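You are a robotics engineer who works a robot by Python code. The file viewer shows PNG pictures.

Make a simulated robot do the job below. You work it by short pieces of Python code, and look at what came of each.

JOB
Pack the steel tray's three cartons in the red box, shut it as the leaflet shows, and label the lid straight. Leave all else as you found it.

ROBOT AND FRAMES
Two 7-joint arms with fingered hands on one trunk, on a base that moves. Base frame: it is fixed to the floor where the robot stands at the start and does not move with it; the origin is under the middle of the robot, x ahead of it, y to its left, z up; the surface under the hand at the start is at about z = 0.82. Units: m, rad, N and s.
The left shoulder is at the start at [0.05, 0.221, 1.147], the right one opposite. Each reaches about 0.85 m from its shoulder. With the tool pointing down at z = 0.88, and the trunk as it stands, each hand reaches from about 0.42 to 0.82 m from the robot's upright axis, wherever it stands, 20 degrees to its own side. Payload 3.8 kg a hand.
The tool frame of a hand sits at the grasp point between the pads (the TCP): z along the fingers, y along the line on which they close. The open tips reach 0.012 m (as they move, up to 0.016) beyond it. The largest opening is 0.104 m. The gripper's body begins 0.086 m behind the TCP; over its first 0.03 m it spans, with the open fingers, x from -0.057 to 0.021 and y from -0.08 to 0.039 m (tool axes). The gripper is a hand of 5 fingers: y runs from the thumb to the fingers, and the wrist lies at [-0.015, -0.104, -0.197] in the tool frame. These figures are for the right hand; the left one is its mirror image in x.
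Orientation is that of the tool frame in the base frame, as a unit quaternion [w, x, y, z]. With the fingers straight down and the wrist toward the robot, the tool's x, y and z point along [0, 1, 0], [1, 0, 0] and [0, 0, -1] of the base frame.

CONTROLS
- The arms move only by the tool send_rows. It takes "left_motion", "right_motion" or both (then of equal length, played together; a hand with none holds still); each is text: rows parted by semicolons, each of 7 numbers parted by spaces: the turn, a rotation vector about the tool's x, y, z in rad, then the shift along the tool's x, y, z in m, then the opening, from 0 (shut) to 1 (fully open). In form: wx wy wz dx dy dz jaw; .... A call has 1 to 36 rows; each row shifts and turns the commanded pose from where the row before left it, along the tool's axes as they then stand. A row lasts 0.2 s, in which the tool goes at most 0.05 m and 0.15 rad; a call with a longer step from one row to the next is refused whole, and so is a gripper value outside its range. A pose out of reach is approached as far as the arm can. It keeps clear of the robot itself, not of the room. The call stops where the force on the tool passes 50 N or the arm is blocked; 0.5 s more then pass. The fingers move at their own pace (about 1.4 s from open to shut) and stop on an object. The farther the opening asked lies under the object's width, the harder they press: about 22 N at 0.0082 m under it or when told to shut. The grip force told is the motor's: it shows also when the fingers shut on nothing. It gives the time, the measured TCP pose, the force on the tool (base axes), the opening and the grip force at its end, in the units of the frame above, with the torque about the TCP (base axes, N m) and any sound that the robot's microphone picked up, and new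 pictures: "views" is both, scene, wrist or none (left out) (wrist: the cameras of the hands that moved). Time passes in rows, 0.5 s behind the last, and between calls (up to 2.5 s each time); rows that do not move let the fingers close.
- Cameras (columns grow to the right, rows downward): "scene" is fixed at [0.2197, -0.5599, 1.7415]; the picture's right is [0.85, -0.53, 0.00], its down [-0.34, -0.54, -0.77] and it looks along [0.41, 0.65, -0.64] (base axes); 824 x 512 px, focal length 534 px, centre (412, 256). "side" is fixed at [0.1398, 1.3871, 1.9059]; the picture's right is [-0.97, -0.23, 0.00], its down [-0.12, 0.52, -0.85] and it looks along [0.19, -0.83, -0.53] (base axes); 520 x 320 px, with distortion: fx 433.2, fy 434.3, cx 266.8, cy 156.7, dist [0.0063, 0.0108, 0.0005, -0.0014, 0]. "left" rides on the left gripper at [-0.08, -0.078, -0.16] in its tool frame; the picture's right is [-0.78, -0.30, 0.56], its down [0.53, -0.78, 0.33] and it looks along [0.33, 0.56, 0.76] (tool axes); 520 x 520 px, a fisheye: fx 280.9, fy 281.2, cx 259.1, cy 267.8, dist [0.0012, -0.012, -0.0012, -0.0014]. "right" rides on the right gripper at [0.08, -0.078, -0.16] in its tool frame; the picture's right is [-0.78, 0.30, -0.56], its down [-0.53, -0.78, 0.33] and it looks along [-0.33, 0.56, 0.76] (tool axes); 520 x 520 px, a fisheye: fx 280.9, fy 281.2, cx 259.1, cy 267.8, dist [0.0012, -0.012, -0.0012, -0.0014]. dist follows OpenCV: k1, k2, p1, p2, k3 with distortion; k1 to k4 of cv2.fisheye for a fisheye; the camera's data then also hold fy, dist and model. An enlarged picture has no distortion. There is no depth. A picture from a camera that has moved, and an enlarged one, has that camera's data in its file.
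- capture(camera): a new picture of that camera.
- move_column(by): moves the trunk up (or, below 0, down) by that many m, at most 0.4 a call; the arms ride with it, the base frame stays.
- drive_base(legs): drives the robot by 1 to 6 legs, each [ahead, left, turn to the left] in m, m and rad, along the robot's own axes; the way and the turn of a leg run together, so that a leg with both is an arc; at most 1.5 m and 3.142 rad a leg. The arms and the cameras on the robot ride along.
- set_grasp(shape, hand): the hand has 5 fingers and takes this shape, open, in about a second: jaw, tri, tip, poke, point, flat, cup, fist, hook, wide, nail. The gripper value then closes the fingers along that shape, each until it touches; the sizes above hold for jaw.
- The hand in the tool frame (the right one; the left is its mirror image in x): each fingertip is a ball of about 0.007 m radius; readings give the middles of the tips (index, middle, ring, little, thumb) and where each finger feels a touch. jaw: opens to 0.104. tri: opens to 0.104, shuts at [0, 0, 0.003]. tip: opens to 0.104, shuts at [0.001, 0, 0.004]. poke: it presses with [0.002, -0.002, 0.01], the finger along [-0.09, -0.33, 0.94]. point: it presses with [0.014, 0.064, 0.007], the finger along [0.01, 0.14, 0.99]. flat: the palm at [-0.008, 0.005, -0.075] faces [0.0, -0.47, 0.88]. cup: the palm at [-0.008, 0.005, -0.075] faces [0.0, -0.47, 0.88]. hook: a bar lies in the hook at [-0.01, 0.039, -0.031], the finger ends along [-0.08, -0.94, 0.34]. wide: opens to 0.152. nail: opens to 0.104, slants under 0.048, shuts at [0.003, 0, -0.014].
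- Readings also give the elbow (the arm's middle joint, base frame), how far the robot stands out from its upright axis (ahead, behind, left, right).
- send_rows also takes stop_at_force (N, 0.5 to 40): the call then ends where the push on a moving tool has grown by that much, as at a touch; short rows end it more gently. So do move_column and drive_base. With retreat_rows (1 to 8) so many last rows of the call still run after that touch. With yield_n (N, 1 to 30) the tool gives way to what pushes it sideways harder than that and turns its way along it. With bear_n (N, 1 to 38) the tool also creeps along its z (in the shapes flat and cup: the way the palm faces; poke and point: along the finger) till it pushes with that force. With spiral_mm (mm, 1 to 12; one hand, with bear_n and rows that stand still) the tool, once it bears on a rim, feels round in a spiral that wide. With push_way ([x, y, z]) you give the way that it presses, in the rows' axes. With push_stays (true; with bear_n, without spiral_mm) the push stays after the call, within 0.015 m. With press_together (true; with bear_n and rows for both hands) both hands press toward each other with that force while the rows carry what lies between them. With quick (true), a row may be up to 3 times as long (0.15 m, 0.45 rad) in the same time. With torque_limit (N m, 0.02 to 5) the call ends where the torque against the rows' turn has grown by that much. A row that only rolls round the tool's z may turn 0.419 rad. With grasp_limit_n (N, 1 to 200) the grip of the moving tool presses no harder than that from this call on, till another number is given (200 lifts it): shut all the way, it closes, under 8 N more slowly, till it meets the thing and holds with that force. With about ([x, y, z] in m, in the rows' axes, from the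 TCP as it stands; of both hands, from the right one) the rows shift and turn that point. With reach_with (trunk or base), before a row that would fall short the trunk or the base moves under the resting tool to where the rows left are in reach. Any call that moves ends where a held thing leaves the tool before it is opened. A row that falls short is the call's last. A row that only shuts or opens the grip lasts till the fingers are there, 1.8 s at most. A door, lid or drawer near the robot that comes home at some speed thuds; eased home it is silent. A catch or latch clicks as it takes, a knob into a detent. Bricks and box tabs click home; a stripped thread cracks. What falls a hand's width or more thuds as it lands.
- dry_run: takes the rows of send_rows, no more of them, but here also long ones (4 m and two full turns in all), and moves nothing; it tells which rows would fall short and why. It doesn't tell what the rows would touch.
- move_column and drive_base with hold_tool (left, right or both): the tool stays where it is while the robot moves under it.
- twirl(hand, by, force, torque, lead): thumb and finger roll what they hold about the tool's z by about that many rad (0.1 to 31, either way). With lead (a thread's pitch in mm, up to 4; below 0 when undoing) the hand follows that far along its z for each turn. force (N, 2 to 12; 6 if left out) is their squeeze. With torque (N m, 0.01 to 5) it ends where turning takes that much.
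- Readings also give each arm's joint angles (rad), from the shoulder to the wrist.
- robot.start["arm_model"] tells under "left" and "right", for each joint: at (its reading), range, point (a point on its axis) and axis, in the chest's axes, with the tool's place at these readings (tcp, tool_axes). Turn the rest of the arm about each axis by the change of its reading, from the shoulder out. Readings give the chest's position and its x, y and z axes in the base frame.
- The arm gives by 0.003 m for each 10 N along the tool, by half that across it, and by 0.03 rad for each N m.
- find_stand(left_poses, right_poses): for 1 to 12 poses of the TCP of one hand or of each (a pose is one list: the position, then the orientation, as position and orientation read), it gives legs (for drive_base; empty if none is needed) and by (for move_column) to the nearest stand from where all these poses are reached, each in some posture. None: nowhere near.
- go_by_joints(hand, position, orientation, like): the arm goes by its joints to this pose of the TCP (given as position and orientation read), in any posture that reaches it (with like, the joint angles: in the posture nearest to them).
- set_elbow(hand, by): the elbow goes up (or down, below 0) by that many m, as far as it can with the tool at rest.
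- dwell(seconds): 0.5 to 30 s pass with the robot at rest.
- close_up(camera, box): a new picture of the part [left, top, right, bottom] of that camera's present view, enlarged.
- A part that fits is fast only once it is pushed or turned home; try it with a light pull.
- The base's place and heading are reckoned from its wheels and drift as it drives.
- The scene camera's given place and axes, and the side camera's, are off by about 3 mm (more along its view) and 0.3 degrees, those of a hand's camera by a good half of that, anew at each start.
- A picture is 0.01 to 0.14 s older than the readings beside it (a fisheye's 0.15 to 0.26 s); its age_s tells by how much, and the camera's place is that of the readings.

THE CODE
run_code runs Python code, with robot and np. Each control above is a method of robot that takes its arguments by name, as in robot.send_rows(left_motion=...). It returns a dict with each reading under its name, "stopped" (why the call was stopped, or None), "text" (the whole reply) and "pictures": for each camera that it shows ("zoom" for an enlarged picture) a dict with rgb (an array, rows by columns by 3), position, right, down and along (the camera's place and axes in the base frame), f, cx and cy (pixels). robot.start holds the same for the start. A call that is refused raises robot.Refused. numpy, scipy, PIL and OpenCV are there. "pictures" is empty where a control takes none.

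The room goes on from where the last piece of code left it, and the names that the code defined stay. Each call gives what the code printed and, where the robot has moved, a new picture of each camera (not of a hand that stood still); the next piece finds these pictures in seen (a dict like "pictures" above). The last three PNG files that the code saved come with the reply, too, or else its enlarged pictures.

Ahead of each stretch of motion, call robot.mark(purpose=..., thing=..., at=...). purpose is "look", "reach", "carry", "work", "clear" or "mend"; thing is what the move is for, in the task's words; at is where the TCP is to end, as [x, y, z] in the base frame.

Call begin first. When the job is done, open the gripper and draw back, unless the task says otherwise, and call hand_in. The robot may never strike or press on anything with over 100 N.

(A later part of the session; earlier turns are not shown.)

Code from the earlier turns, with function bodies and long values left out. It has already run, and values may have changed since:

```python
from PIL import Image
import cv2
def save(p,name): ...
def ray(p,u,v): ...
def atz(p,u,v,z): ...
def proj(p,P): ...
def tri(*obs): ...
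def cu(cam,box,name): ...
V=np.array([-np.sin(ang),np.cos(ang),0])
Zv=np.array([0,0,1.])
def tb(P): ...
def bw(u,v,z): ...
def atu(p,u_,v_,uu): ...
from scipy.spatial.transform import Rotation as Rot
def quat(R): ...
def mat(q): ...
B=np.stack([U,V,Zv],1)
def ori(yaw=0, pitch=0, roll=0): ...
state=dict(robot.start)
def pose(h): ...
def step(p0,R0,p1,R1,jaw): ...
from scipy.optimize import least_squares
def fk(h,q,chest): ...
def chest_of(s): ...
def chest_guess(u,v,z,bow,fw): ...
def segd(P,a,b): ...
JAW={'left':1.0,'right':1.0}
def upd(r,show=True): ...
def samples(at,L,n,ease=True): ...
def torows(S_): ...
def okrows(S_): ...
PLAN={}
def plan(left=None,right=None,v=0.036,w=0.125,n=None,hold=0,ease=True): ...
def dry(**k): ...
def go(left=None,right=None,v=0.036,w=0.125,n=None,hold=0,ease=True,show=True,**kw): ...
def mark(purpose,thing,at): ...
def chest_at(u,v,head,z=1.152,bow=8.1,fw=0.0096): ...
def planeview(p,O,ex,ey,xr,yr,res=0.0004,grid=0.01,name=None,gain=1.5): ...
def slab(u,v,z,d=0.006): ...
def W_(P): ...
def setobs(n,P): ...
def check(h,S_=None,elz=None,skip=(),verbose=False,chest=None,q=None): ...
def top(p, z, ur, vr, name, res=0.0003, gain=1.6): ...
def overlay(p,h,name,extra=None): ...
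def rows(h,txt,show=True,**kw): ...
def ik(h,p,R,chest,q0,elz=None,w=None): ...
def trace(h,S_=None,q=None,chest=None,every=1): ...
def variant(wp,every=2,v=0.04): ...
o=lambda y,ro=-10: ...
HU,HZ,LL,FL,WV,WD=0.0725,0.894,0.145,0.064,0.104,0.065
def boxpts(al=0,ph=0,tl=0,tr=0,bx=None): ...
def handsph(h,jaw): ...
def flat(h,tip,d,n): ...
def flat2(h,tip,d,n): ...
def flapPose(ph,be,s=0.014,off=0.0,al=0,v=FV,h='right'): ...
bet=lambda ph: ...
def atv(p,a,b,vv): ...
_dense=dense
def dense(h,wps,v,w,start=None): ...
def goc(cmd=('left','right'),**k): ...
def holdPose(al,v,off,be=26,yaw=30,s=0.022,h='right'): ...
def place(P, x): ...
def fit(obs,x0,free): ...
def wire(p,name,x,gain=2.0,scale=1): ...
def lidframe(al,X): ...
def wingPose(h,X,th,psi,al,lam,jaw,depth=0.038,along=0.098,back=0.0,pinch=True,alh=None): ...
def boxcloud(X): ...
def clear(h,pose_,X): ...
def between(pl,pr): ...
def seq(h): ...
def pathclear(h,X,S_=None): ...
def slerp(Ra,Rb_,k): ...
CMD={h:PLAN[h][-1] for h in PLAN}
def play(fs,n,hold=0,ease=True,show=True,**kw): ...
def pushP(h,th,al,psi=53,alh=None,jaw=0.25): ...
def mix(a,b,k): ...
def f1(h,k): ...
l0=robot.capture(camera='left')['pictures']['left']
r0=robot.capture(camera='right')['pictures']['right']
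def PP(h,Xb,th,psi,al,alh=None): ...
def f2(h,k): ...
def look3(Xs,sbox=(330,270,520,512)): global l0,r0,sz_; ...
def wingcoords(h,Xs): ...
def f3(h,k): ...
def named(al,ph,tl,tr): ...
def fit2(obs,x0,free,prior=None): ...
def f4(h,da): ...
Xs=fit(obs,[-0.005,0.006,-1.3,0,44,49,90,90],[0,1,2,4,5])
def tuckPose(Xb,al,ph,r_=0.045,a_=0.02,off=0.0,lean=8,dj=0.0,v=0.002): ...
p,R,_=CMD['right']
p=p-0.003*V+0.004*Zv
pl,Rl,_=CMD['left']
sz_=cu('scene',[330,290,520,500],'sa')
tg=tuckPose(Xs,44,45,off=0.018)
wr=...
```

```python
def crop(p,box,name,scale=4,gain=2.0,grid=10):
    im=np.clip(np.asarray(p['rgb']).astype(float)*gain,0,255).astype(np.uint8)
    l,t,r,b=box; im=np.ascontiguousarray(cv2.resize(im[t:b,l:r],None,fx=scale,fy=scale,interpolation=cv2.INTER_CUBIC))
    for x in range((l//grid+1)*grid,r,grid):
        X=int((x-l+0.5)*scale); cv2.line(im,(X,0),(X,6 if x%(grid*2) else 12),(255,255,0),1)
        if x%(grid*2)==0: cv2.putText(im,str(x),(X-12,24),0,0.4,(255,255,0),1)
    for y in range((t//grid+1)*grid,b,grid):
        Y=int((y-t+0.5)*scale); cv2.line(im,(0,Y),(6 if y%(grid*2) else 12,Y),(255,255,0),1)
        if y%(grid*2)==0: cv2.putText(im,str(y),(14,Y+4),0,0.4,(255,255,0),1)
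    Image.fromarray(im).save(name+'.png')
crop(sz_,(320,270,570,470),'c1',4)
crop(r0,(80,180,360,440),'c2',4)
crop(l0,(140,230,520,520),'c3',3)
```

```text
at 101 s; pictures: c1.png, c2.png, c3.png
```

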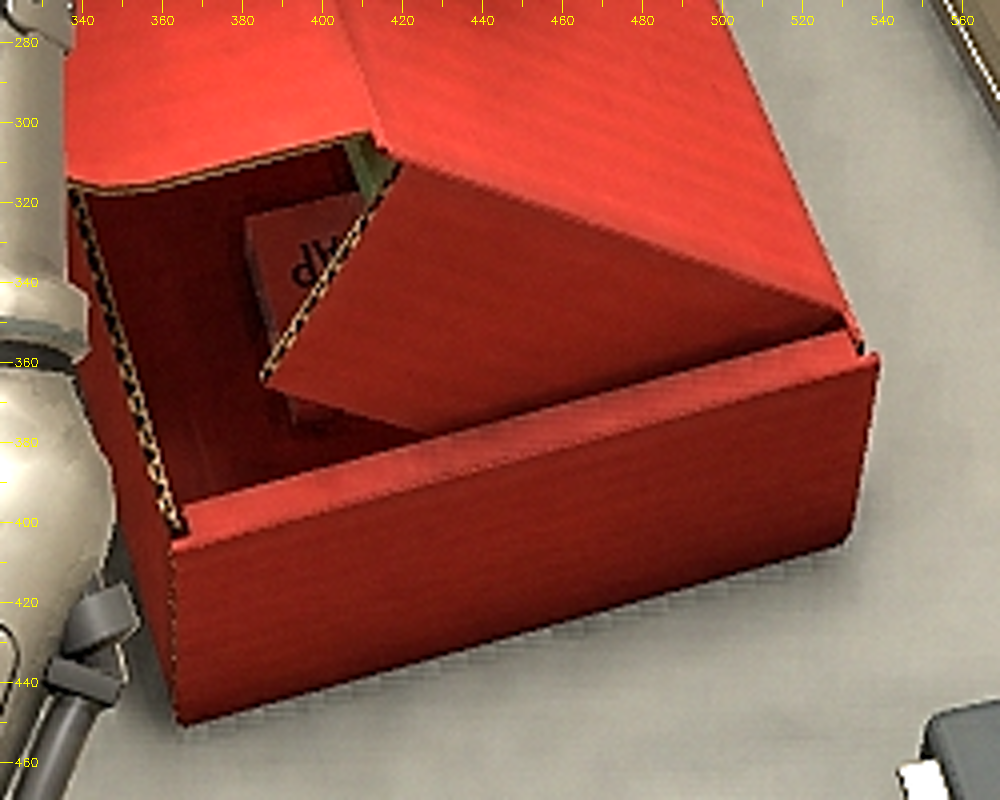

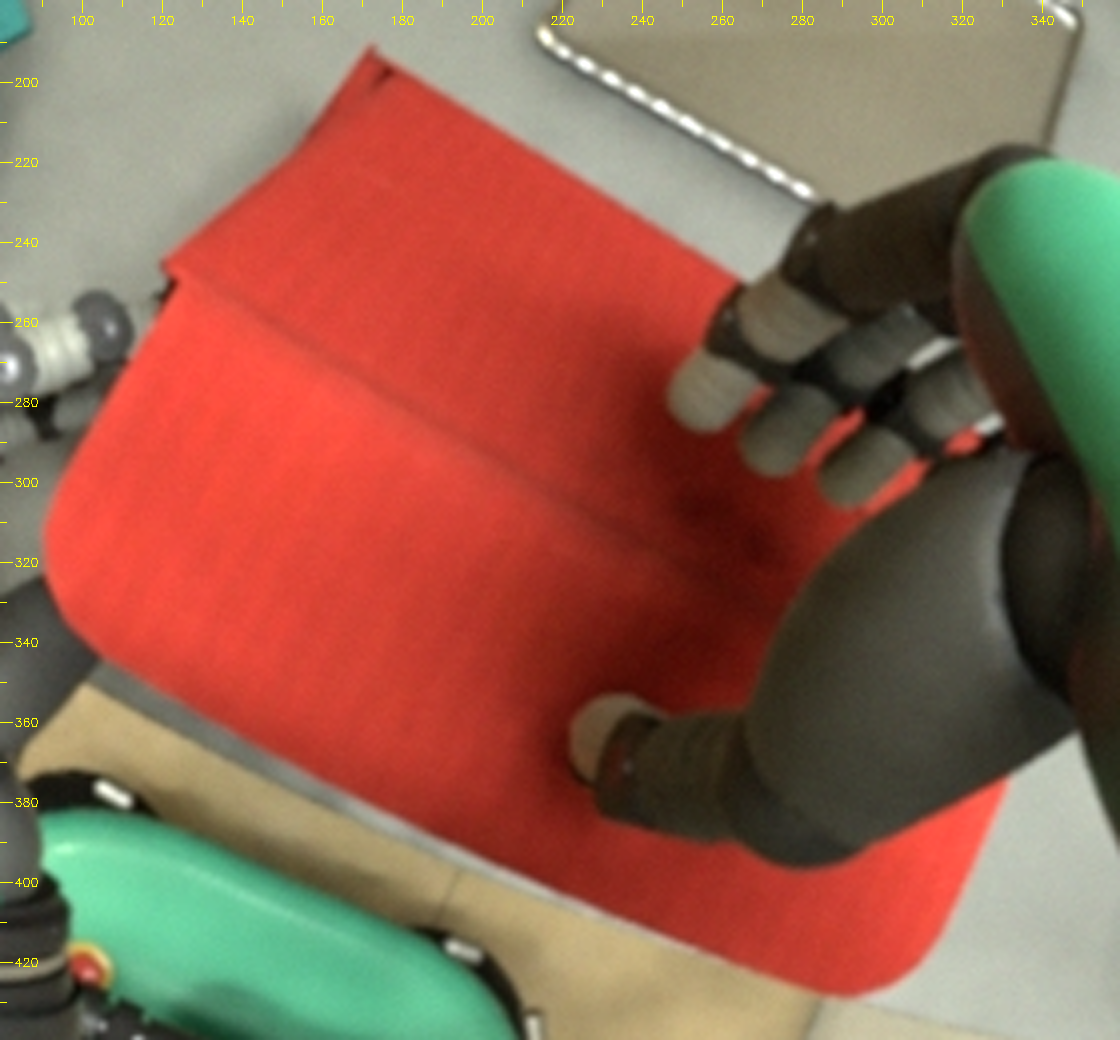

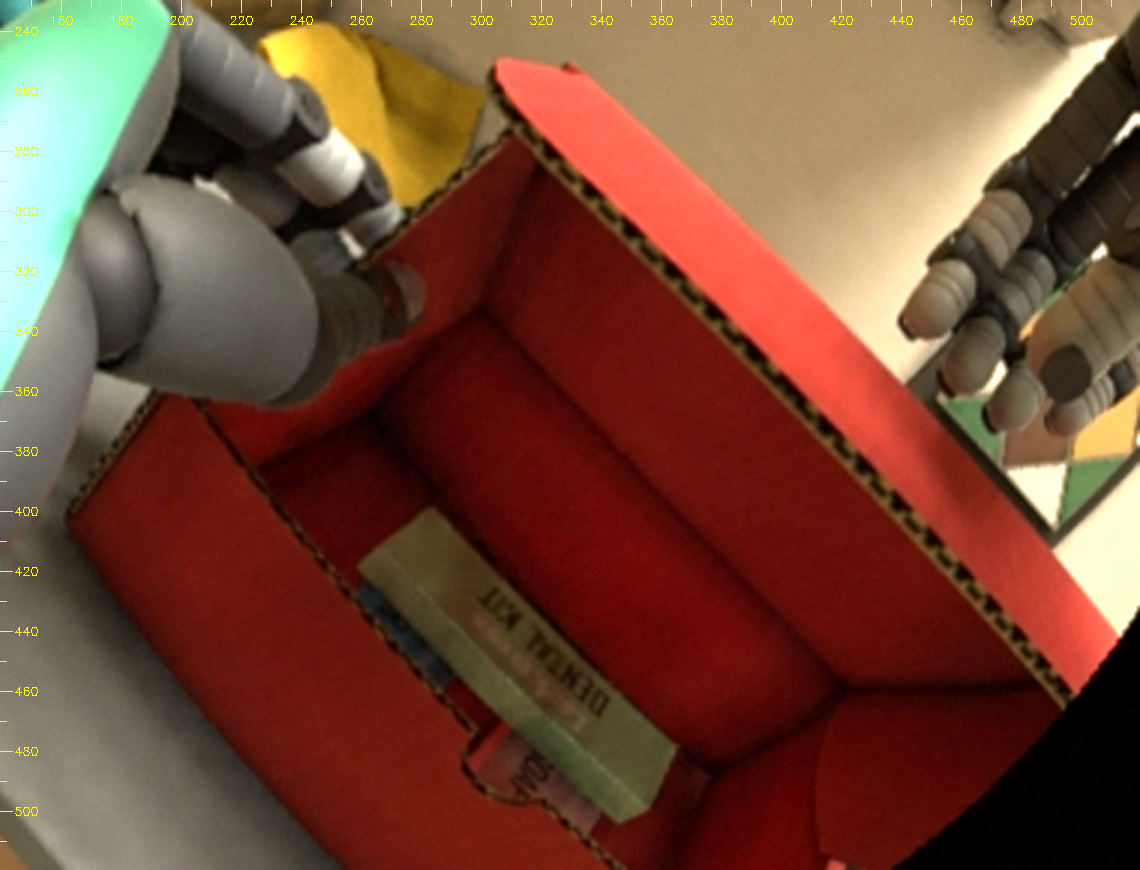

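```python
obsS=[(sz_,'FRt',362.5,407),(sz_,'FRb',364,451),(sz_,'BRt',539,359),(sz_,'BRb',531,405.5),(sz_,'KR',415,306)]
obsH=[(r0,'KL',120,246),(r0,'BLt',172.5,191),(l0,'FLb',162,403),(l0,'KL',329,251)]
xs=fit(obsS,Xs,[0,1,2,4]); xh=fit(obsH,Xs,[0,1,2,4]); xa=fit(obsS+obsH,Xs,[0,1,2,4])
print('KL',tb(tri([(r0,120,246),(l0,329,251)]) ) if False else '')
```

```text
u,v,yaw,tilt,al,ph,tl,tr [-0.0052  0.0043 -2.9762  0.     45.2077 45.     90.     90.    ] res mm [2.1 1.3 2.4 0.8 0.3]
u,v,yaw,tilt,al,ph,tl,tr [-0.0041  0.0034 -2.3478  0.     46.0493 45.     90.     90.    ] res mm [2.1 0.4 1.  0.7]
u,v,yaw,tilt,al,ph,tl,tr [-0.0053  0.0039 -2.8413  0.     45.6819 45.     90.     90.    ] res mm [2.1 1.8 2.1 0.9 1.3 1.6 0.4 2.1 1.4]
KL 
at 101 s; pictures: none, as the robot has not moved
```

```python
Xs=np.array([-0.0047,0.0036,-2.6,0,45.8,45,90,90])
def edgefit(obs,X):
    H,e,n,Y=lidframe(X[4],X); K=H+LL*e
    def f(y):
        ph=np.radians(y[0]); E=K+y[1]*(e*np.cos(ph)+n*np.sin(ph)); E=W_(E); Yw=B@Y; out=[]
        for p,a,b in obs:
            o,d=ray(p,a,b); c=np.cross(d,Yw); out.append((E-o)@c/np.linalg.norm(c))
        return out
    r=least_squares(f,[45,0.064]); print(r.x,(r.fun*1000).round(1)); return r.x
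edgefit([(r0,106,345),(r0,190,391.5),(r0,280,427),(l0,320,282),(l0,400,359),(l0,490,460)],Xs)
P,e_=tri((r0,120,246),(l0,329,251)); print('KL',tb(P),e_)
wire(l0,'w1',Xs,scale=2); wire(r0,'w2',Xs,scale=2)
print(state['left_finger_gap'],state['right_finger_gap']); print({k:state[k] for k in state if 'tip' in k or 'touch' in k})
```

```text
[44.8577  0.0697] [-0.4  0.4 -0.  -0.1 -0.5  0.6]
KL [-0.0319  0.1093  0.9949] [0.0014, 0.0014]
0.0 0.0503
{'left_fingertips': [[-0.0063, 0.0061, 0.004], [0.0108, 0.0032, 0.002], [0.0273, 0.0014, -0.0004], [0.0433, 0.0041, -0.0117], [-0.0016, -0.0086, 0.0024]], 'right_fingertips': [[0.0065, 0.0328, 0.004], [-0.0115, 0.0326, 0.0039], [-0.0282, 0.0327, -0.0001], [-0.0431, 0.036, -0.0118], [-0.0012, -0.0338, 0.0032]], 'right_touch': [[0.0076, 0.0147, 0.0062], None, None, None, None], 'left_touch': [[-0.0068, 0.003, 0.005], [0.0088, -0.0026, 0.0041], None, None, [0.0003, -0.0028, 0.0026]]}
at 101 s; pictures: w1.png, w2.png
```

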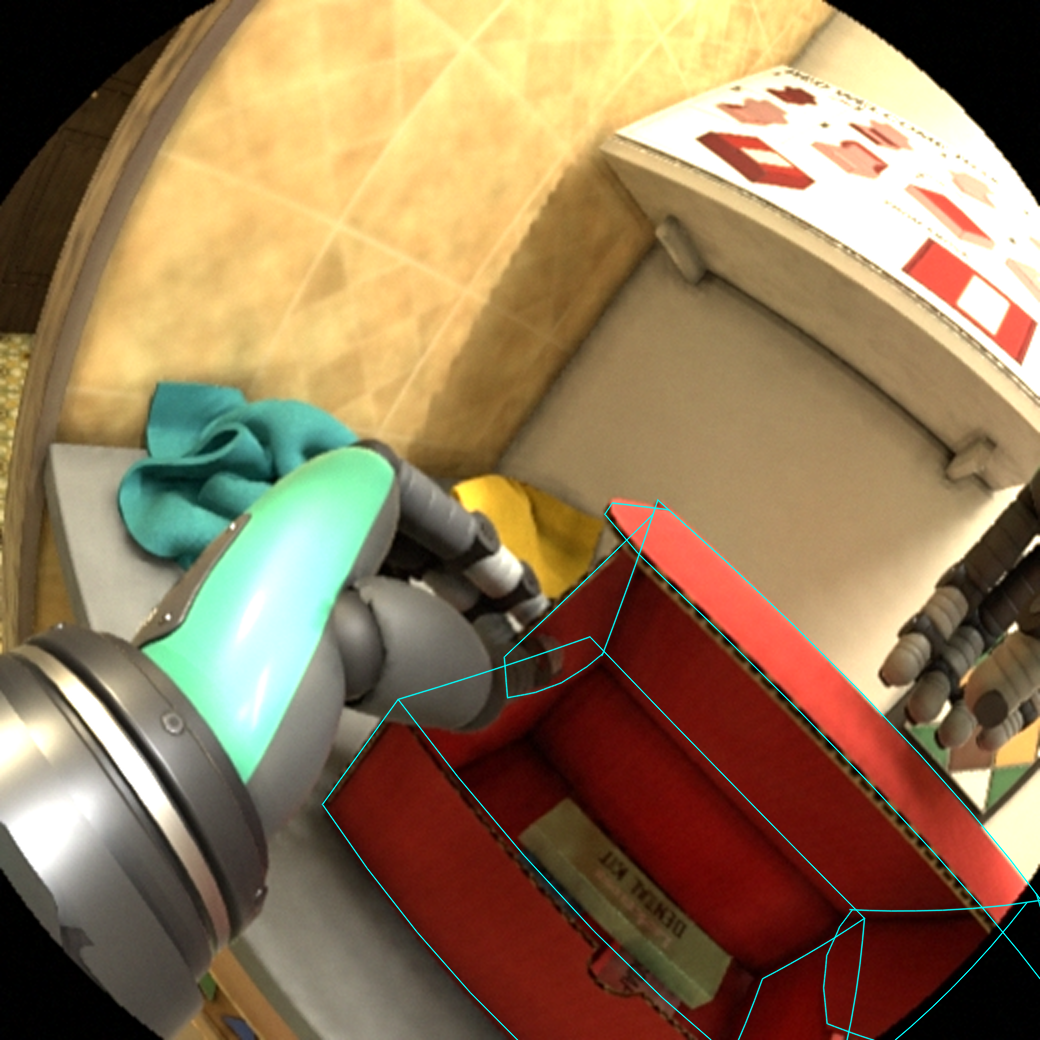

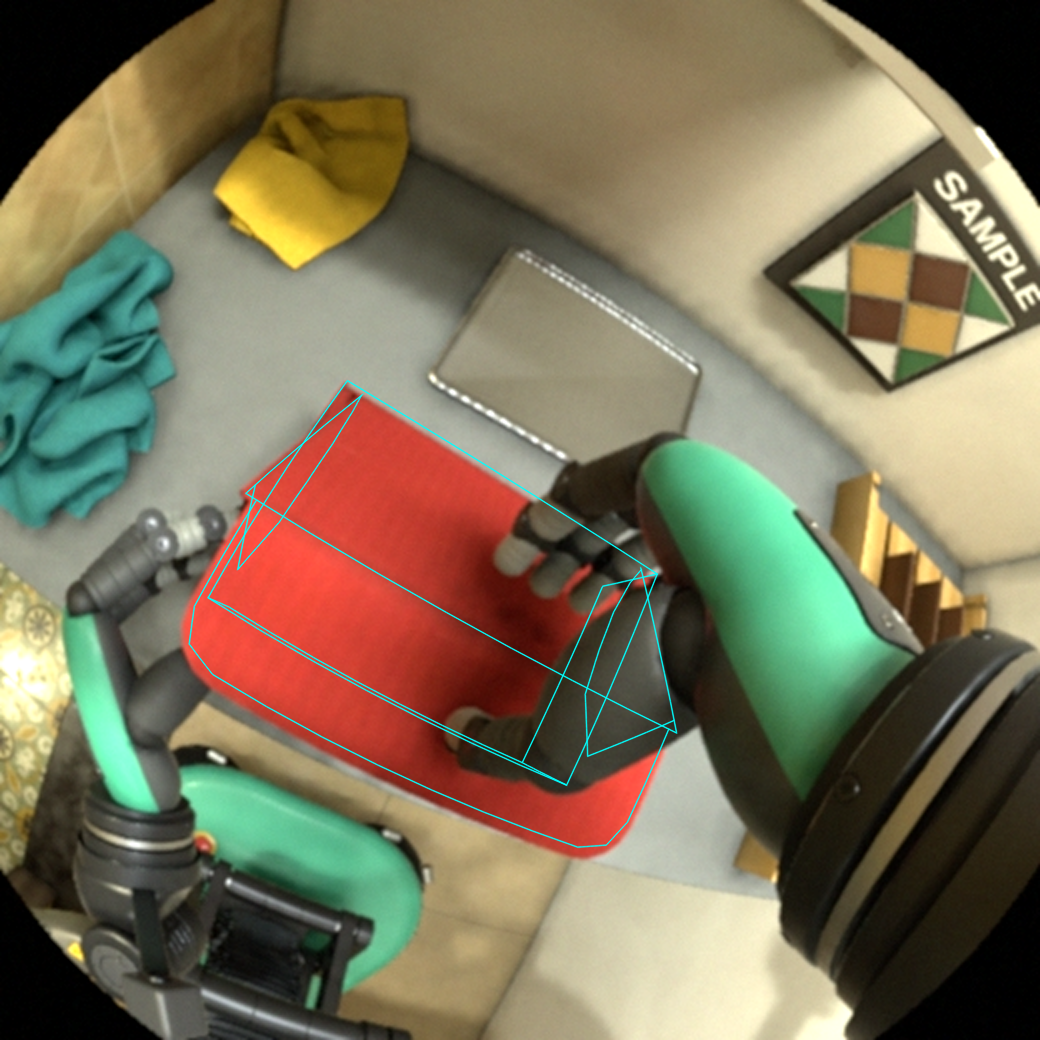

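```python
FL=0.069
def pitch(R): z=B.T@R[:,2]; return round(float(np.degrees(np.arctan2(z[0],-z[2]))),1)
for a_ in (0.02,0.028):
  print('a_',a_)
  S_=[]
  for al,ph in ((46,45),(48,60),(50,75),(53,95),(57,114),(62,114),(67,113)):
    P_=tuckPose(Xs,al,ph,r_=0.046,a_=a_,v=0.0); X=Xs.copy(); X[4]=al; X[5]=ph; S_.append(P_)
    print(al,ph,tb(P_[0]),'pitch',pitch(P_[1]),'jaw',round(P_[2],3),clear('right',P_,X))
  check('right',S_,skip=('lid','walls'))
pl,Rl,_=CMD['left']
print(B.T@Rl)
for d,o,up in ((0,0,0),(0.02,0.0,0),(0.035,0.005,0.002),(0.04,0.03,0.008),(0.035,0.06,0.02)):
    P_=(pl-d*Rl[:,2]+B@np.array([0,o,up]),Rl,0.25); print(tb(P_[0]),clear('left',P_,Xs))
    X=Xs.copy(); X[4]=52; X[5]=90; print('    ',clear('left',P_,X))
check('left',[P_],skip=('lid','walls'))
```

```text
a_ 0.02
46 45 [-0.0486  0.0051  0.9981] pitch -12.7 jaw 0.512 {'lid': (-0.001, 'finger'), 'flap': (0.001, 'thumb')}
48 60 [-0.0528  0.0053  0.9879] pitch -0.4 jaw 0.499 {'lid': (-0.001, 'finger'), 'flap': (0.001, 'thumb')}
50 75 [-0.0548  0.0054  0.9777] pitch 12.0 jaw 0.478 {'lid': (-0.0, 'finger'), 'flap': (0.001, 'thumb')}
53 95 [-0.0549  0.0054  0.9644] pitch 29.3 jaw 0.435 {'lid': (0.0, 'finger'), 'flap': (0.001, 'thumb')}
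57 114 [-0.0534  0.0053  0.9514] pitch 47.7 jaw 0.382 {'lid': (0.0, 'finger'), 'flap': (0.001, 'thumb'), 'walls': (0.025, 'thumb')}
62 114 [-0.058   0.0055  0.9406] pitch 52.7 jaw 0.382 {'lid': (0.0, 'finger'), 'flap': (0.001, 'thumb'), 'walls': (0.013, 'thumb')}
67 113 [-0.0619  0.0057  0.9296] pitch 56.9 jaw 0.385 {'lid': (0.0, 'finger'), 'flap': (0.001, 'thumb'), 'walls': (0.0, 'thumb')}
right {} ikerr 0.0 elbow end [-0.252 -0.343  1.035] min z 1.035 q [ 1.32  0.38 -1.87  2.01 -0.57 -1.69  1.86]
a_ 0.028
46 45 [-0.0456  0.005   0.9952] pitch -15.9 jaw 0.579 {'lid': (-0.001, 'finger'), 'flap': (0.001, 'thumb')}
48 60 [-0.0496  0.0052  0.9852] pitch -4.6 jaw 0.559 {'lid': (-0.001, 'finger'), 'flap': (0.001, 'thumb')}
50 75 [-0.0515  0.0052  0.9752] pitch 6.9 jaw 0.528 {'lid': (-0.001, 'finger'), 'flap': (0.001, 'thumb')}
53 95 [-0.0514  0.0052  0.9622] pitch 22.8 jaw 0.47 {'lid': (-0.0, 'finger'), 'flap': (0.001, 'thumb')}
57 114 [-0.0497  0.0052  0.9495] pitch 39.7 jaw 0.4 {'lid': (0.0, 'finger'), 'flap': (0.001, 'thumb'), 'walls': (0.025, 'thumb')}
62 114 [-0.0541  0.0054  0.9391] pitch 44.7 jaw 0.4 {'lid': (0.0, 'finger'), 'flap': (0.001, 'thumb'), 'walls': (0.013, 'thumb')}
67 113 [-0.0579  0.0055  0.9284] pitch 49.0 jaw 0.404 {'lid': (0.0, 'finger'), 'flap': (0.001, 'thumb'), 'walls': (0.0, 'thumb')}
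right {} ikerr 0.0 elbow end [-0.253 -0.35   1.038] min z 1.038 q [ 1.32  0.4  -1.78  2.05 -0.41 -1.64  1.81]
[[-0.1199  0.3483  0.9297]
 [ 0.2902  0.9078 -0.3027]
 [-0.9494  0.2335 -0.2099]]
[-0.0409  0.1081  0.9305] {'wingL': (0.006, 'finger'), 'walls': (0.009, 'finger')}
     {'lid': (0.023, 'finger'), 'flap': (-0.011, 'thumb'), 'wingL': (0.006, 'finger'), 'walls': (0.009, 'finger')}
[-0.0595  0.1142  0.9347] {'wingL': (0.01, 'thumb'), 'walls': (0.016, 'finger')}
     {'flap': (-0.01, 'thumb'), 'wingL': (0.011, 'thumb'), 'walls': (0.016, 'finger')}
[-0.0734  0.1237  0.9399] {'wingL': (0.017, 'thumb')}
     {'flap': (-0.006, 'thumb'), 'wingL': (0.019, 'thumb')}
[-0.0781  0.1502  0.9469] {}
     {'flap': (0.019, 'thumb')}
[-0.0734  0.1787  0.9579] {}
     {}
left {} ikerr 0.0 elbow end [-0.516  0.391  0.944] min z 0.944 q [-0.04  0.85 -0.5   2.39 -0.89 -1.2   2.68]
at 101 s; pictures: none, as the robot has not moved
```

```python
def seq(show=True,**kw):
    S={h:kw.pop(h) for h in ('left','right') if h in kw}
    n=max(len(x) for x in S.values()); m={}
    for h,x in S.items():
        S_=[CMD[h]]+list(x); S_+=[S_[-1]]*(n+1-len(S_)); assert okrows(S_),h
        m[h+'_motion']='; '.join(torows(S_)); PLAN[h]=S_
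    kw.setdefault('views','none'); r=robot.send_rows(**m,**kw)
    for h in S: CMD[h]=PLAN[h][-1]; JAW[h]=CMD[h][2]
    upd(r,show)
    for h in S: print(h,'err',(B.T@(np.array(r[h+'_position'])-CMD[h][0])).round(4),'F box',(B.T@np.array(r[h+'_force'])).round(1))
    return r
def path(h,wps,n,start=None,ease=True):
    at,L=_dense(h,wps,0.036,0.125,start or CMD[h]); return samples(at,L,n,ease)[1:]
TK=dict(r_=0.046,a_=0.025,v=0.0)
R0=tuckPose(Xs,46,45,**TK)
Sr=path('right',[R0],4)
mark('reach','the lid of the red box',R0[0])
r=seq(right=Sr)
print(r['right_touch'] if 'right_touch' in r else None)
```

```text
t 102.1 stopped: None
  left box [-0.0405  0.1103  0.9323] F [-0.3, 0.7, 0.2] gap 0.0 grip 14.8 elbow [-0.48   0.323  0.891] q [0.159, 0.571, -0.7, 2.178, -1.011, -1.211, 2.592]
  right box [-0.046   0.0032  1.0004] F [1.0, -0.8, 3.3] gap 0.0571 grip 0.1 elbow [-0.225 -0.316  1.095] q [1.484, 0.276, -1.124, 1.611, 1.012, -1.717, 1.251]
  left_touch [[-0.0072, 0.003, 0.0053], [0.0092, -0.0022, 0.0039], None, None, [-0.0003, -0.0029, 0.0024]]
  right_touch [None, [-0.0155, 0.0348, 0.0113], None, None, None]
right err [ 0.0007 -0.0018  0.0041] F box [ 1.2 -0.6  3.3]
[None, [-0.0155, 0.0348, 0.0113], None, None, None]
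at 102 s; pictures: scene, right, side
```

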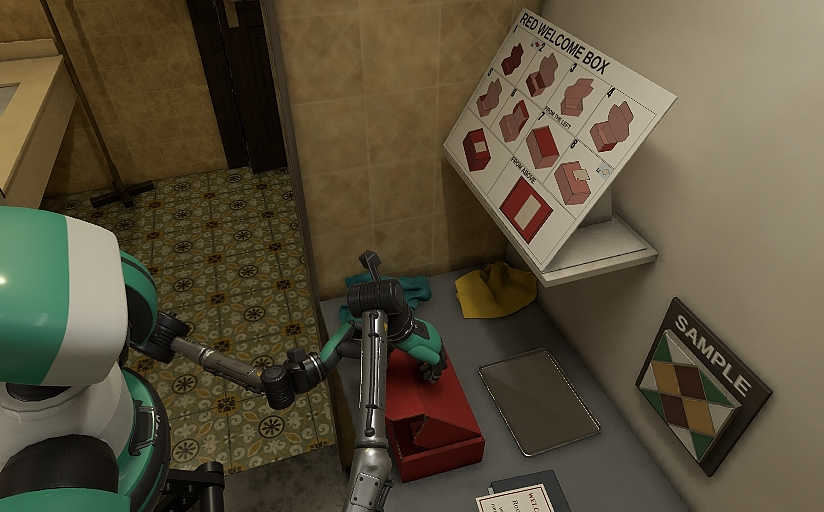

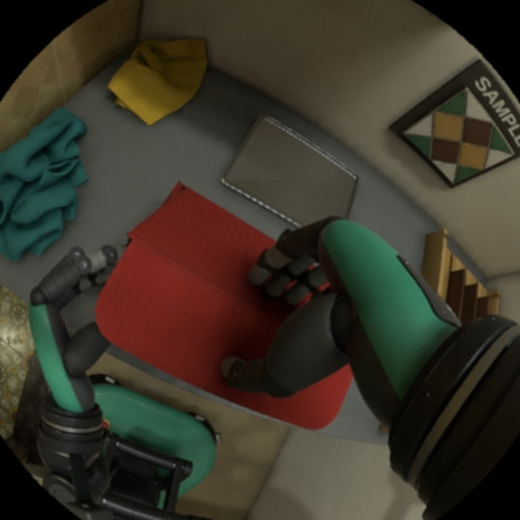

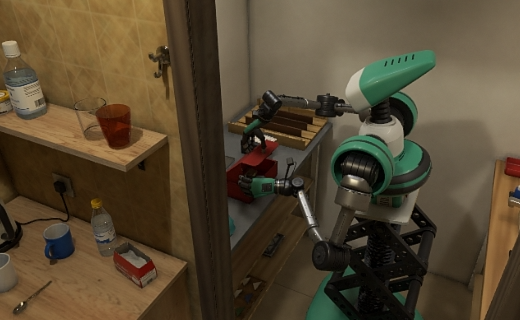

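```python
pl,Rl,_=CMD['left']
def lp(d,o,up,j=0.25): return (pl-d*Rl[:,2]+B@np.array([0,o,up]),Rl,j)
Sl=[lp(0,0.001,0.001,0.13),lp(0.002,0.001,0.001,0.25),lp(0.014,0.001,0.001),lp(0.029,0.004,0.002),lp(0.037,0.018,0.005),lp(0.035,0.042,0.013),lp(0.027,0.064,0.024),lp(0.022,0.074,0.03)]
for P_ in Sl: print(tb(P_[0]),clear('left',P_,Xs))
check('left',Sl,skip=('lid','walls'))
mark('clear','the left wing of the red box',Sl[-1][0])
r=seq(left=Sl)
print('right F',B.T@np.array(r['right_force']) if 'right_force' in r else None)
look3(Xs)
```

```text
[-0.0409  0.1091  0.9315] {'wingL': (0.002, 'finger'), 'walls': (0.006, 'finger')}
[-0.0428  0.1097  0.9319] {'wingL': (0.008, 'finger'), 'walls': (0.011, 'finger')}
[-0.0539  0.1134  0.9345] {'wingL': (0.009, 'thumb'), 'walls': (0.015, 'finger')}
[-0.0679  0.1209  0.9386] {'wingL': (0.013, 'thumb'), 'walls': (0.023, 'finger')}
[-0.0753  0.1373  0.9433] {'wingL': (0.021, 'thumb')}
[-0.0734  0.1607  0.9509] {}
[-0.066   0.1803  0.9602] {}
[-0.0613  0.1888  0.9651] {}
left {'cloth': (np.float64(0.034), 'finger', 4)} ikerr 0.0 elbow end [-0.509  0.396  0.949] min z 0.893 q [-0.01  0.87 -0.47  2.37 -0.83 -1.18  2.67]
t 104.1 stopped: None
  left box [-0.0588  0.1894  0.9672] F [0.0, -0.5, 0.2] gap 0.0262 grip 0.1 elbow [-0.509  0.396  0.948] q [-0.005, 0.878, -0.461, 2.377, -0.815, -1.182, 2.67]
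  right box [-0.0467  0.0036  0.9977] F [-0.4, 0.5, 1.4] gap 0.0574 grip 0.0 elbow [-0.226 -0.315  1.094] q [1.484, 0.274, -1.122, 1.611, 1.014, -1.719, 1.251]
  right_touch [None, [-0.0145, 0.0351, 0.0117], None, None, [-0.004, -0.0377, 0.0114]]
left err [0.0025 0.0006 0.0021] F box [ 0.1 -0.5  0.2]
right F [-0.5036  0.3954  1.4   ]
at 104 s; pictures: scene, left, side, w3.png, w1.png, w2.png
```

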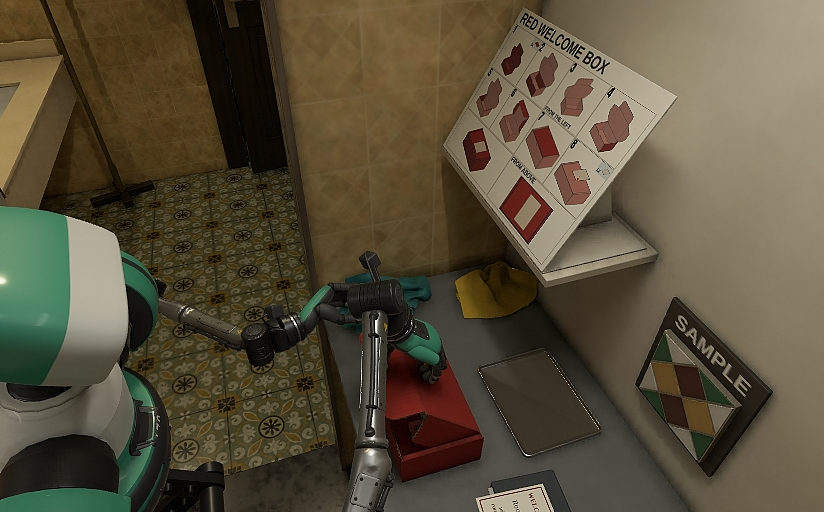

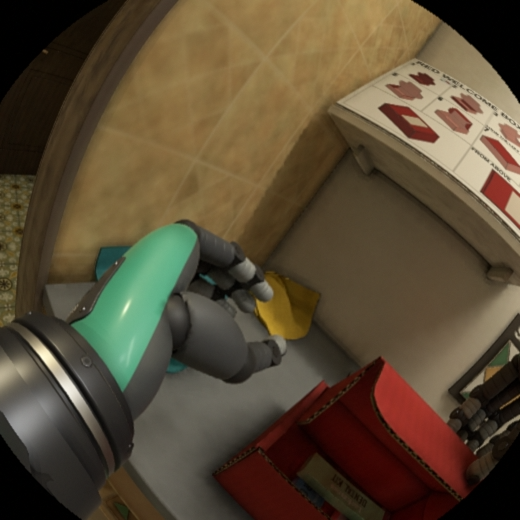

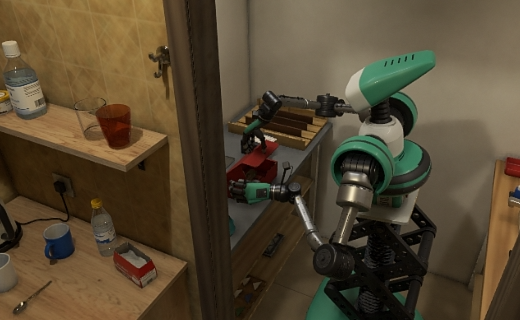

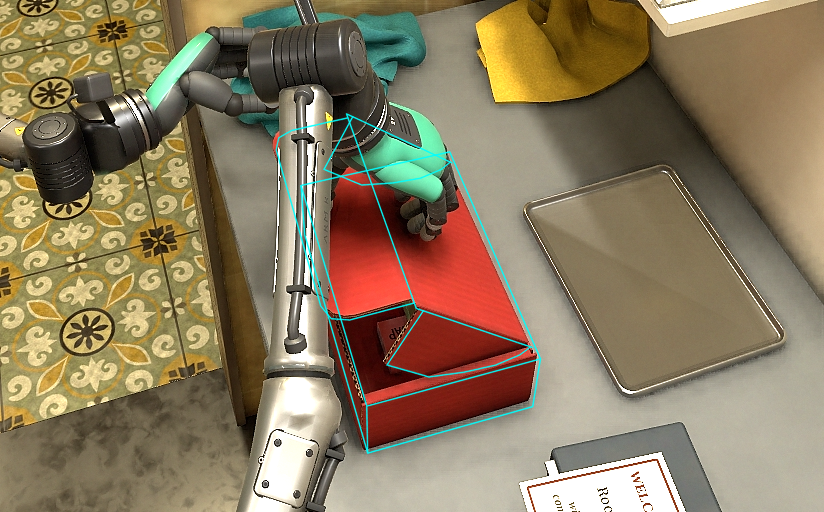

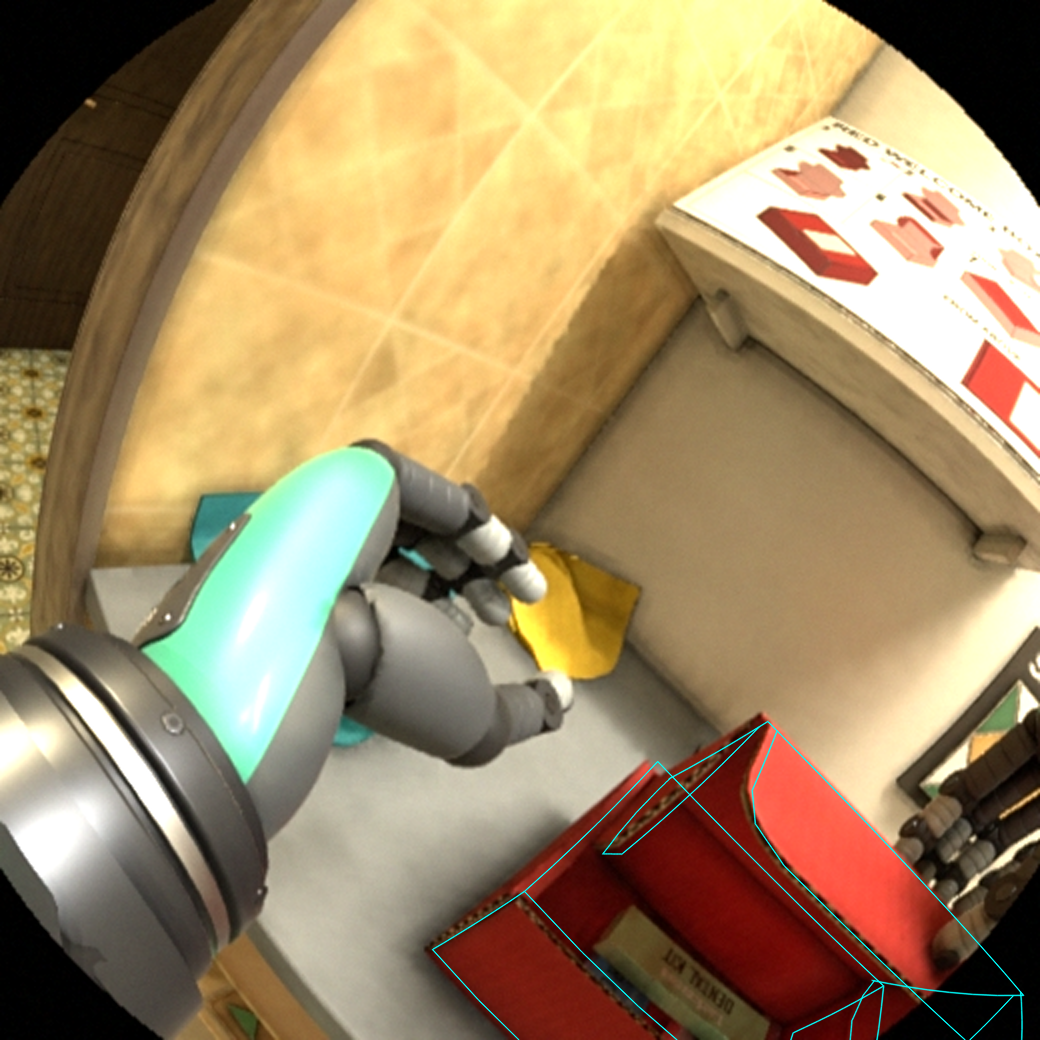

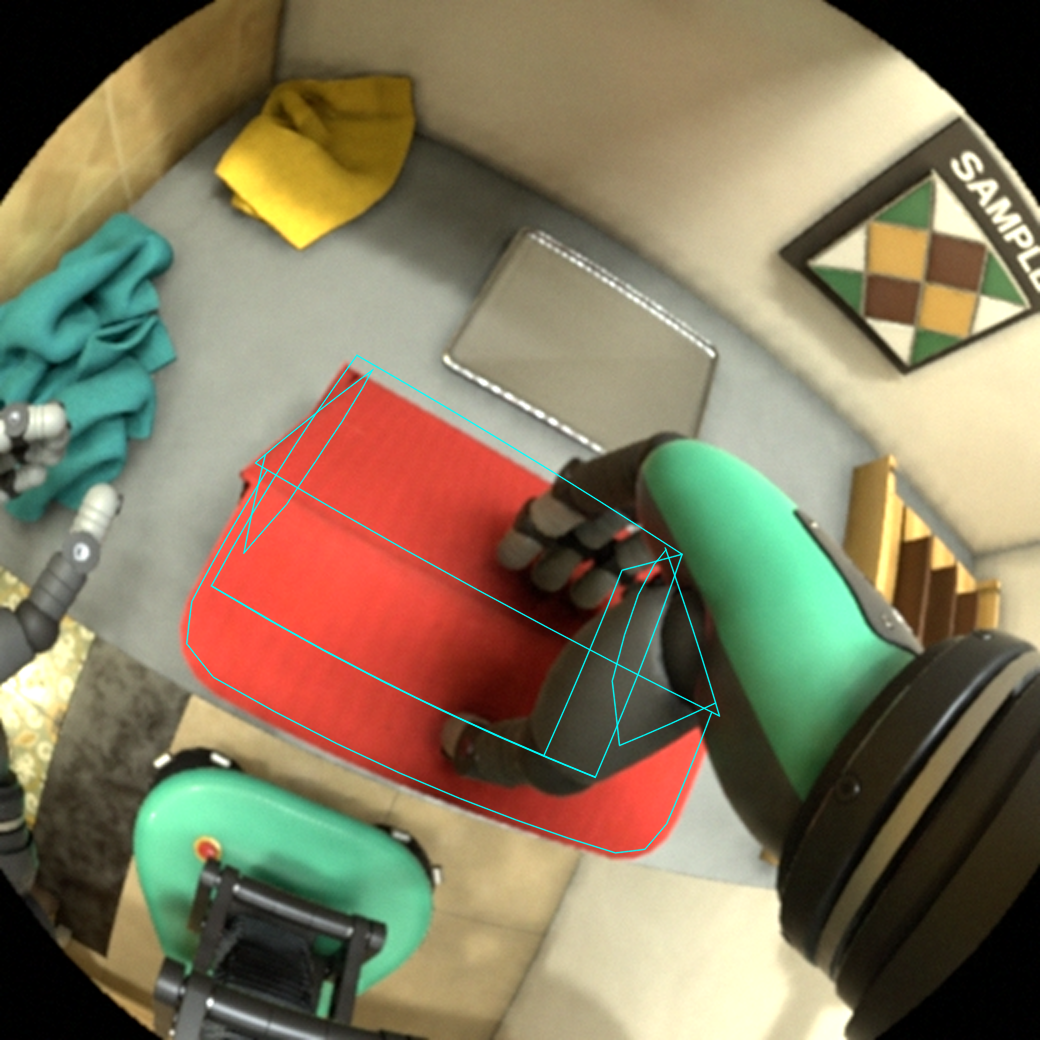

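```python
xh=fit([(r0,'KL',120.5,236),(r0,'BLt',173.5,182.5),(l0,'FLb',213,474),(l0,'KL',381.5,356.5),(sz_,'FRb',362,448),(sz_,'BRb',529,402),(sz_,'KR',412,305)],Xs,[0,1,2,4])
Xs=xh.copy()
Xp=Xs.copy()
prof=lambda k:(np.interp(k,[0,0.45,1],[Xs[4],50,56.5]),np.interp(k,[0,1],[46,116]))
p0,R0_,j0=CMD['right']; Pk=tuckPose(Xp,*prof(0),**TK); d0=p0-Pk[0]; dR=Rot.from_matrix(R0_@Pk[1].T).as_rotvec(); print(B.T@d0,np.degrees(dR),j0,Pk[2])
def ff(k):
    p,R,j=tuckPose(Xp,*prof(k),**TK); w=max(0,1-k/0.4)
    return (p+w*d0,Rot.from_rotvec(w*dR).as_matrix()@R,j-0.012*min(1,k*2))
mark('work','the front flap of the red box',ff(1)[0])
r=play({'right':lambda k:ff(0.6*k)},7)
X=Xs.copy(); X[4:6]=prof(0.6); look3(X)
```

```text
u,v,yaw,tilt,al,ph,tl,tr [-0.0082  0.0066 -2.2122  0.     45.4506 45.     90.     90.    ] res mm [1.8 3.3 1.9 1.6 2.5 1.7 0.2]
[ 0.0026 -0.0027 -0.0007] [ 0.0249  0.089  -0.3878] 0.5533417964879492 0.5525416435179226
t 106.0 stopped: None
  left box [-0.0605  0.19    0.9666] F [1.3, -0.3, -0.5] gap 0.0262 grip 0.0 elbow [-0.51   0.396  0.95 ] q [-0.005, 0.878, -0.461, 2.382, -0.815, -1.187, 2.665]
  right box [-0.0576  0.0092  0.9698] F [-0.4, -0.3, 3.7] gap 0.0474 grip 0.1 elbow [-0.239 -0.355  1.073] q [1.431, 0.419, -1.408, 2.054, 0.387, -1.593, 1.559]
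  right_touch [None, None, None, None, [-0.0039, -0.0308, 0.0101]]
right err [-0.0013  0.0012  0.002 ] F box [-0.3 -0.4  3.7]
at 106 s; pictures: scene, right, side, w3.png, w1.png, w2.png
```

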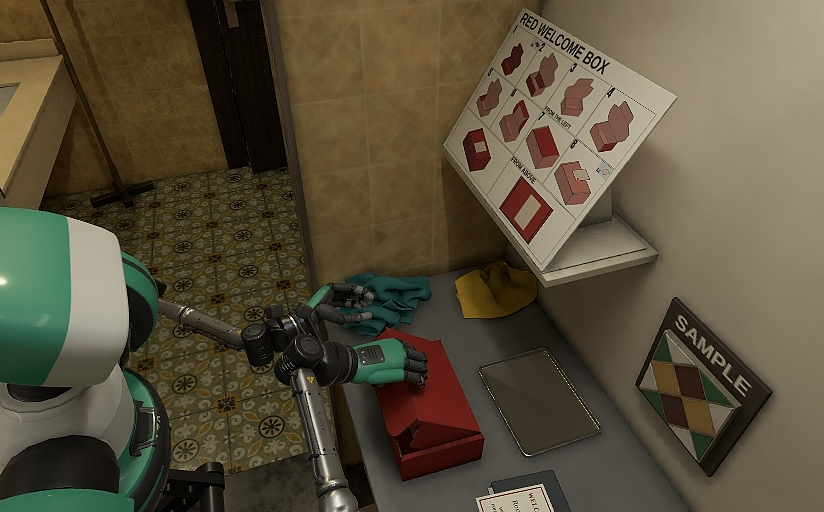

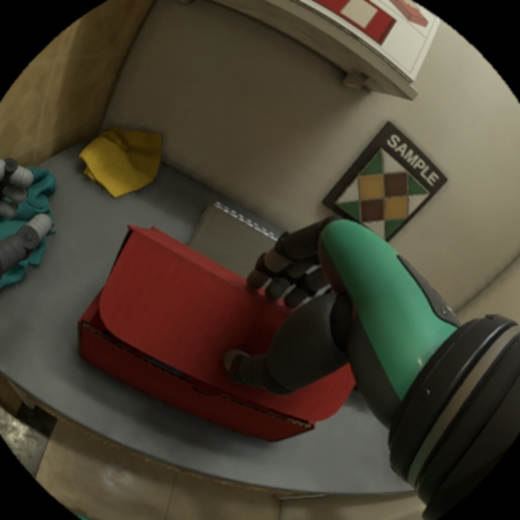

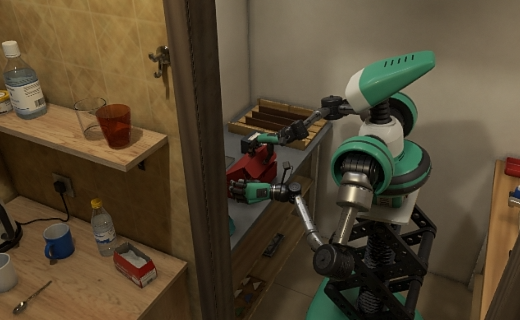

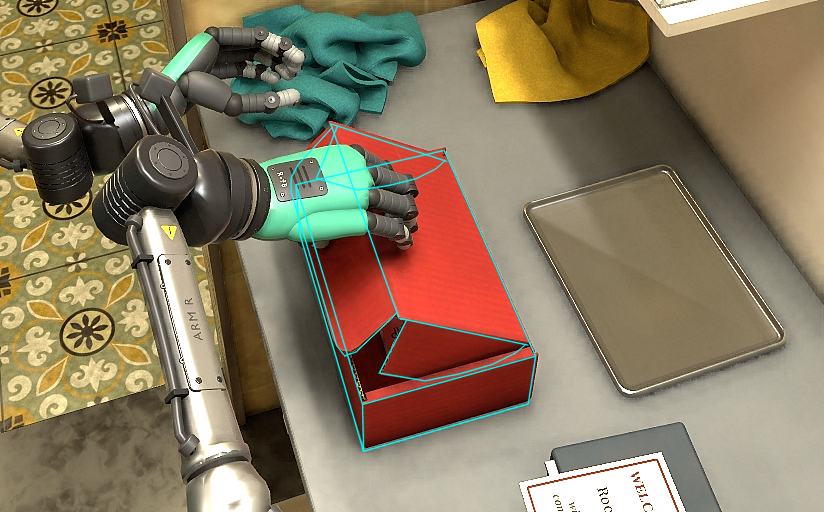

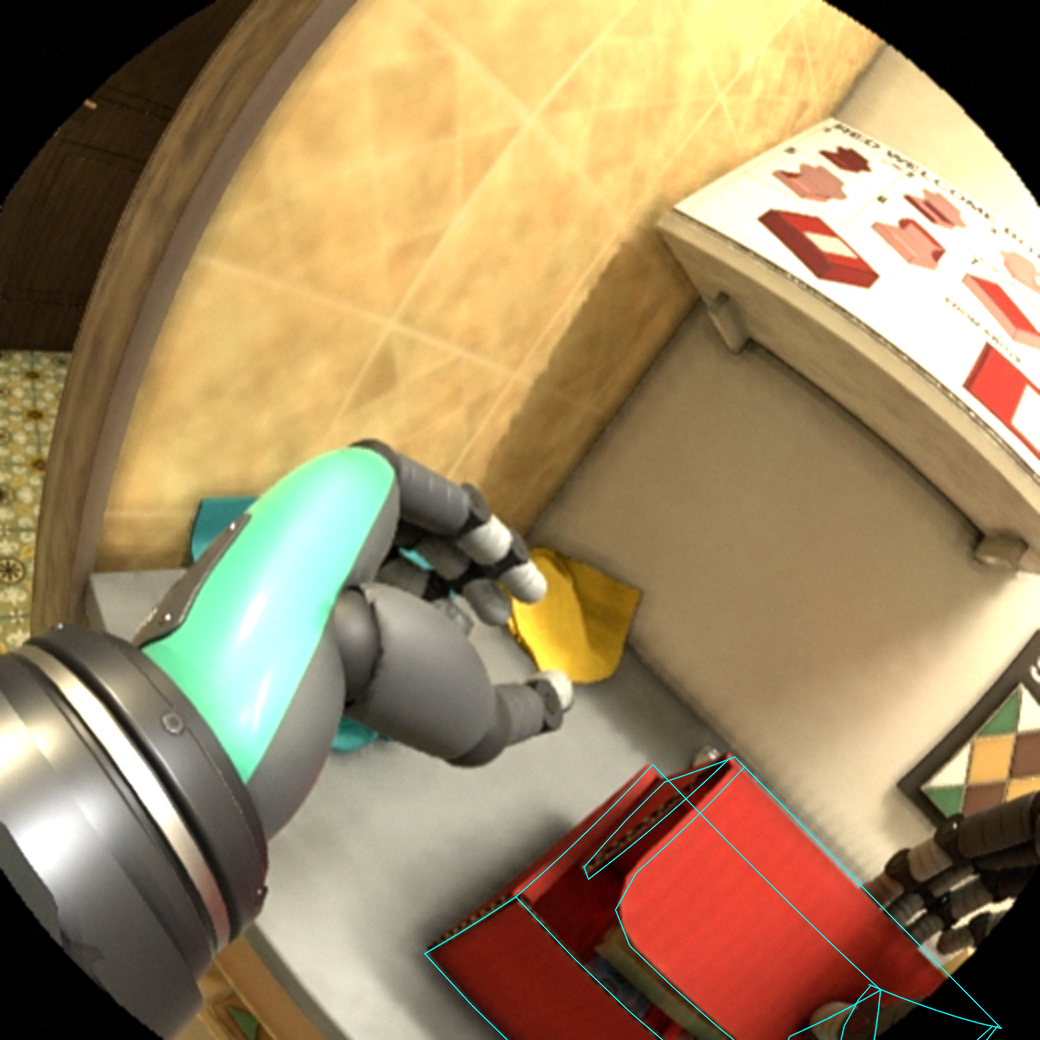

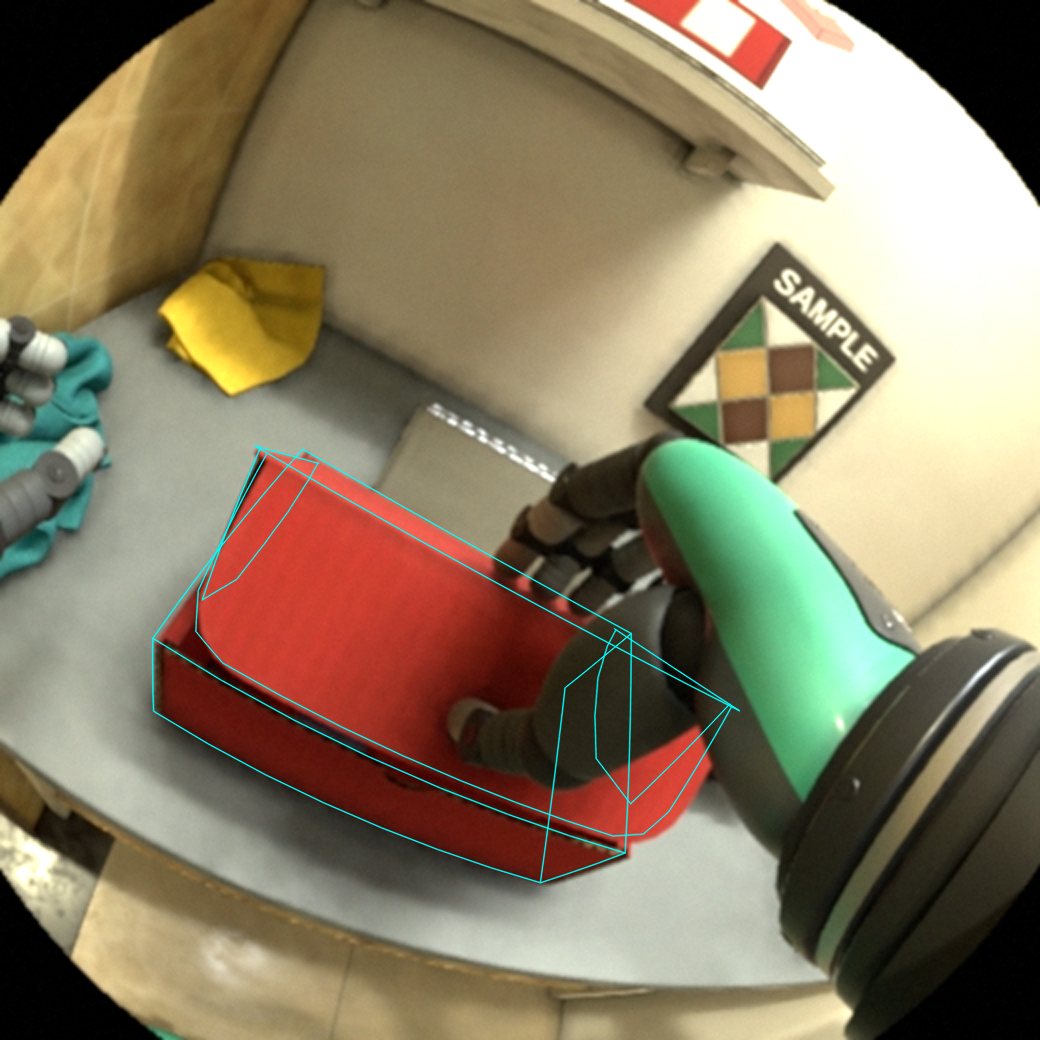

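```python
r=play({'right':lambda k:ff(0.6+0.4*k)},5)
X=Xs.copy(); X[4:6]=prof(1); look3(X)
```

```text
t 107.6 stopped: None
  left box [-0.0604  0.1897  0.9666] F [0.0, 0.5, -0.2] gap 0.0262 grip 0.1 elbow [-0.509  0.397  0.948] q [-0.005, 0.876, -0.463, 2.379, -0.817, -1.185, 2.669]
  right box [-0.0544  0.0074  0.9527] F [-1.3, 0.2, 2.0] gap 0.0352 grip 2.9 elbow [-0.249 -0.355  1.05 ] q [1.377, 0.421, -1.689, 2.101, -0.227, -1.618, 1.745]
  right_touch [[0.0059, 0.0179, 0.005], [-0.0111, 0.019, 0.0065], [-0.0278, 0.0188, 0.0022], None, [-0.0049, -0.0245, 0.0107]]
right err [-0.001  -0.0005  0.0018] F box [-1.3 -0.1  2. ]
at 108 s; pictures: scene, right, side, w3.png, w1.png, w2.png
```

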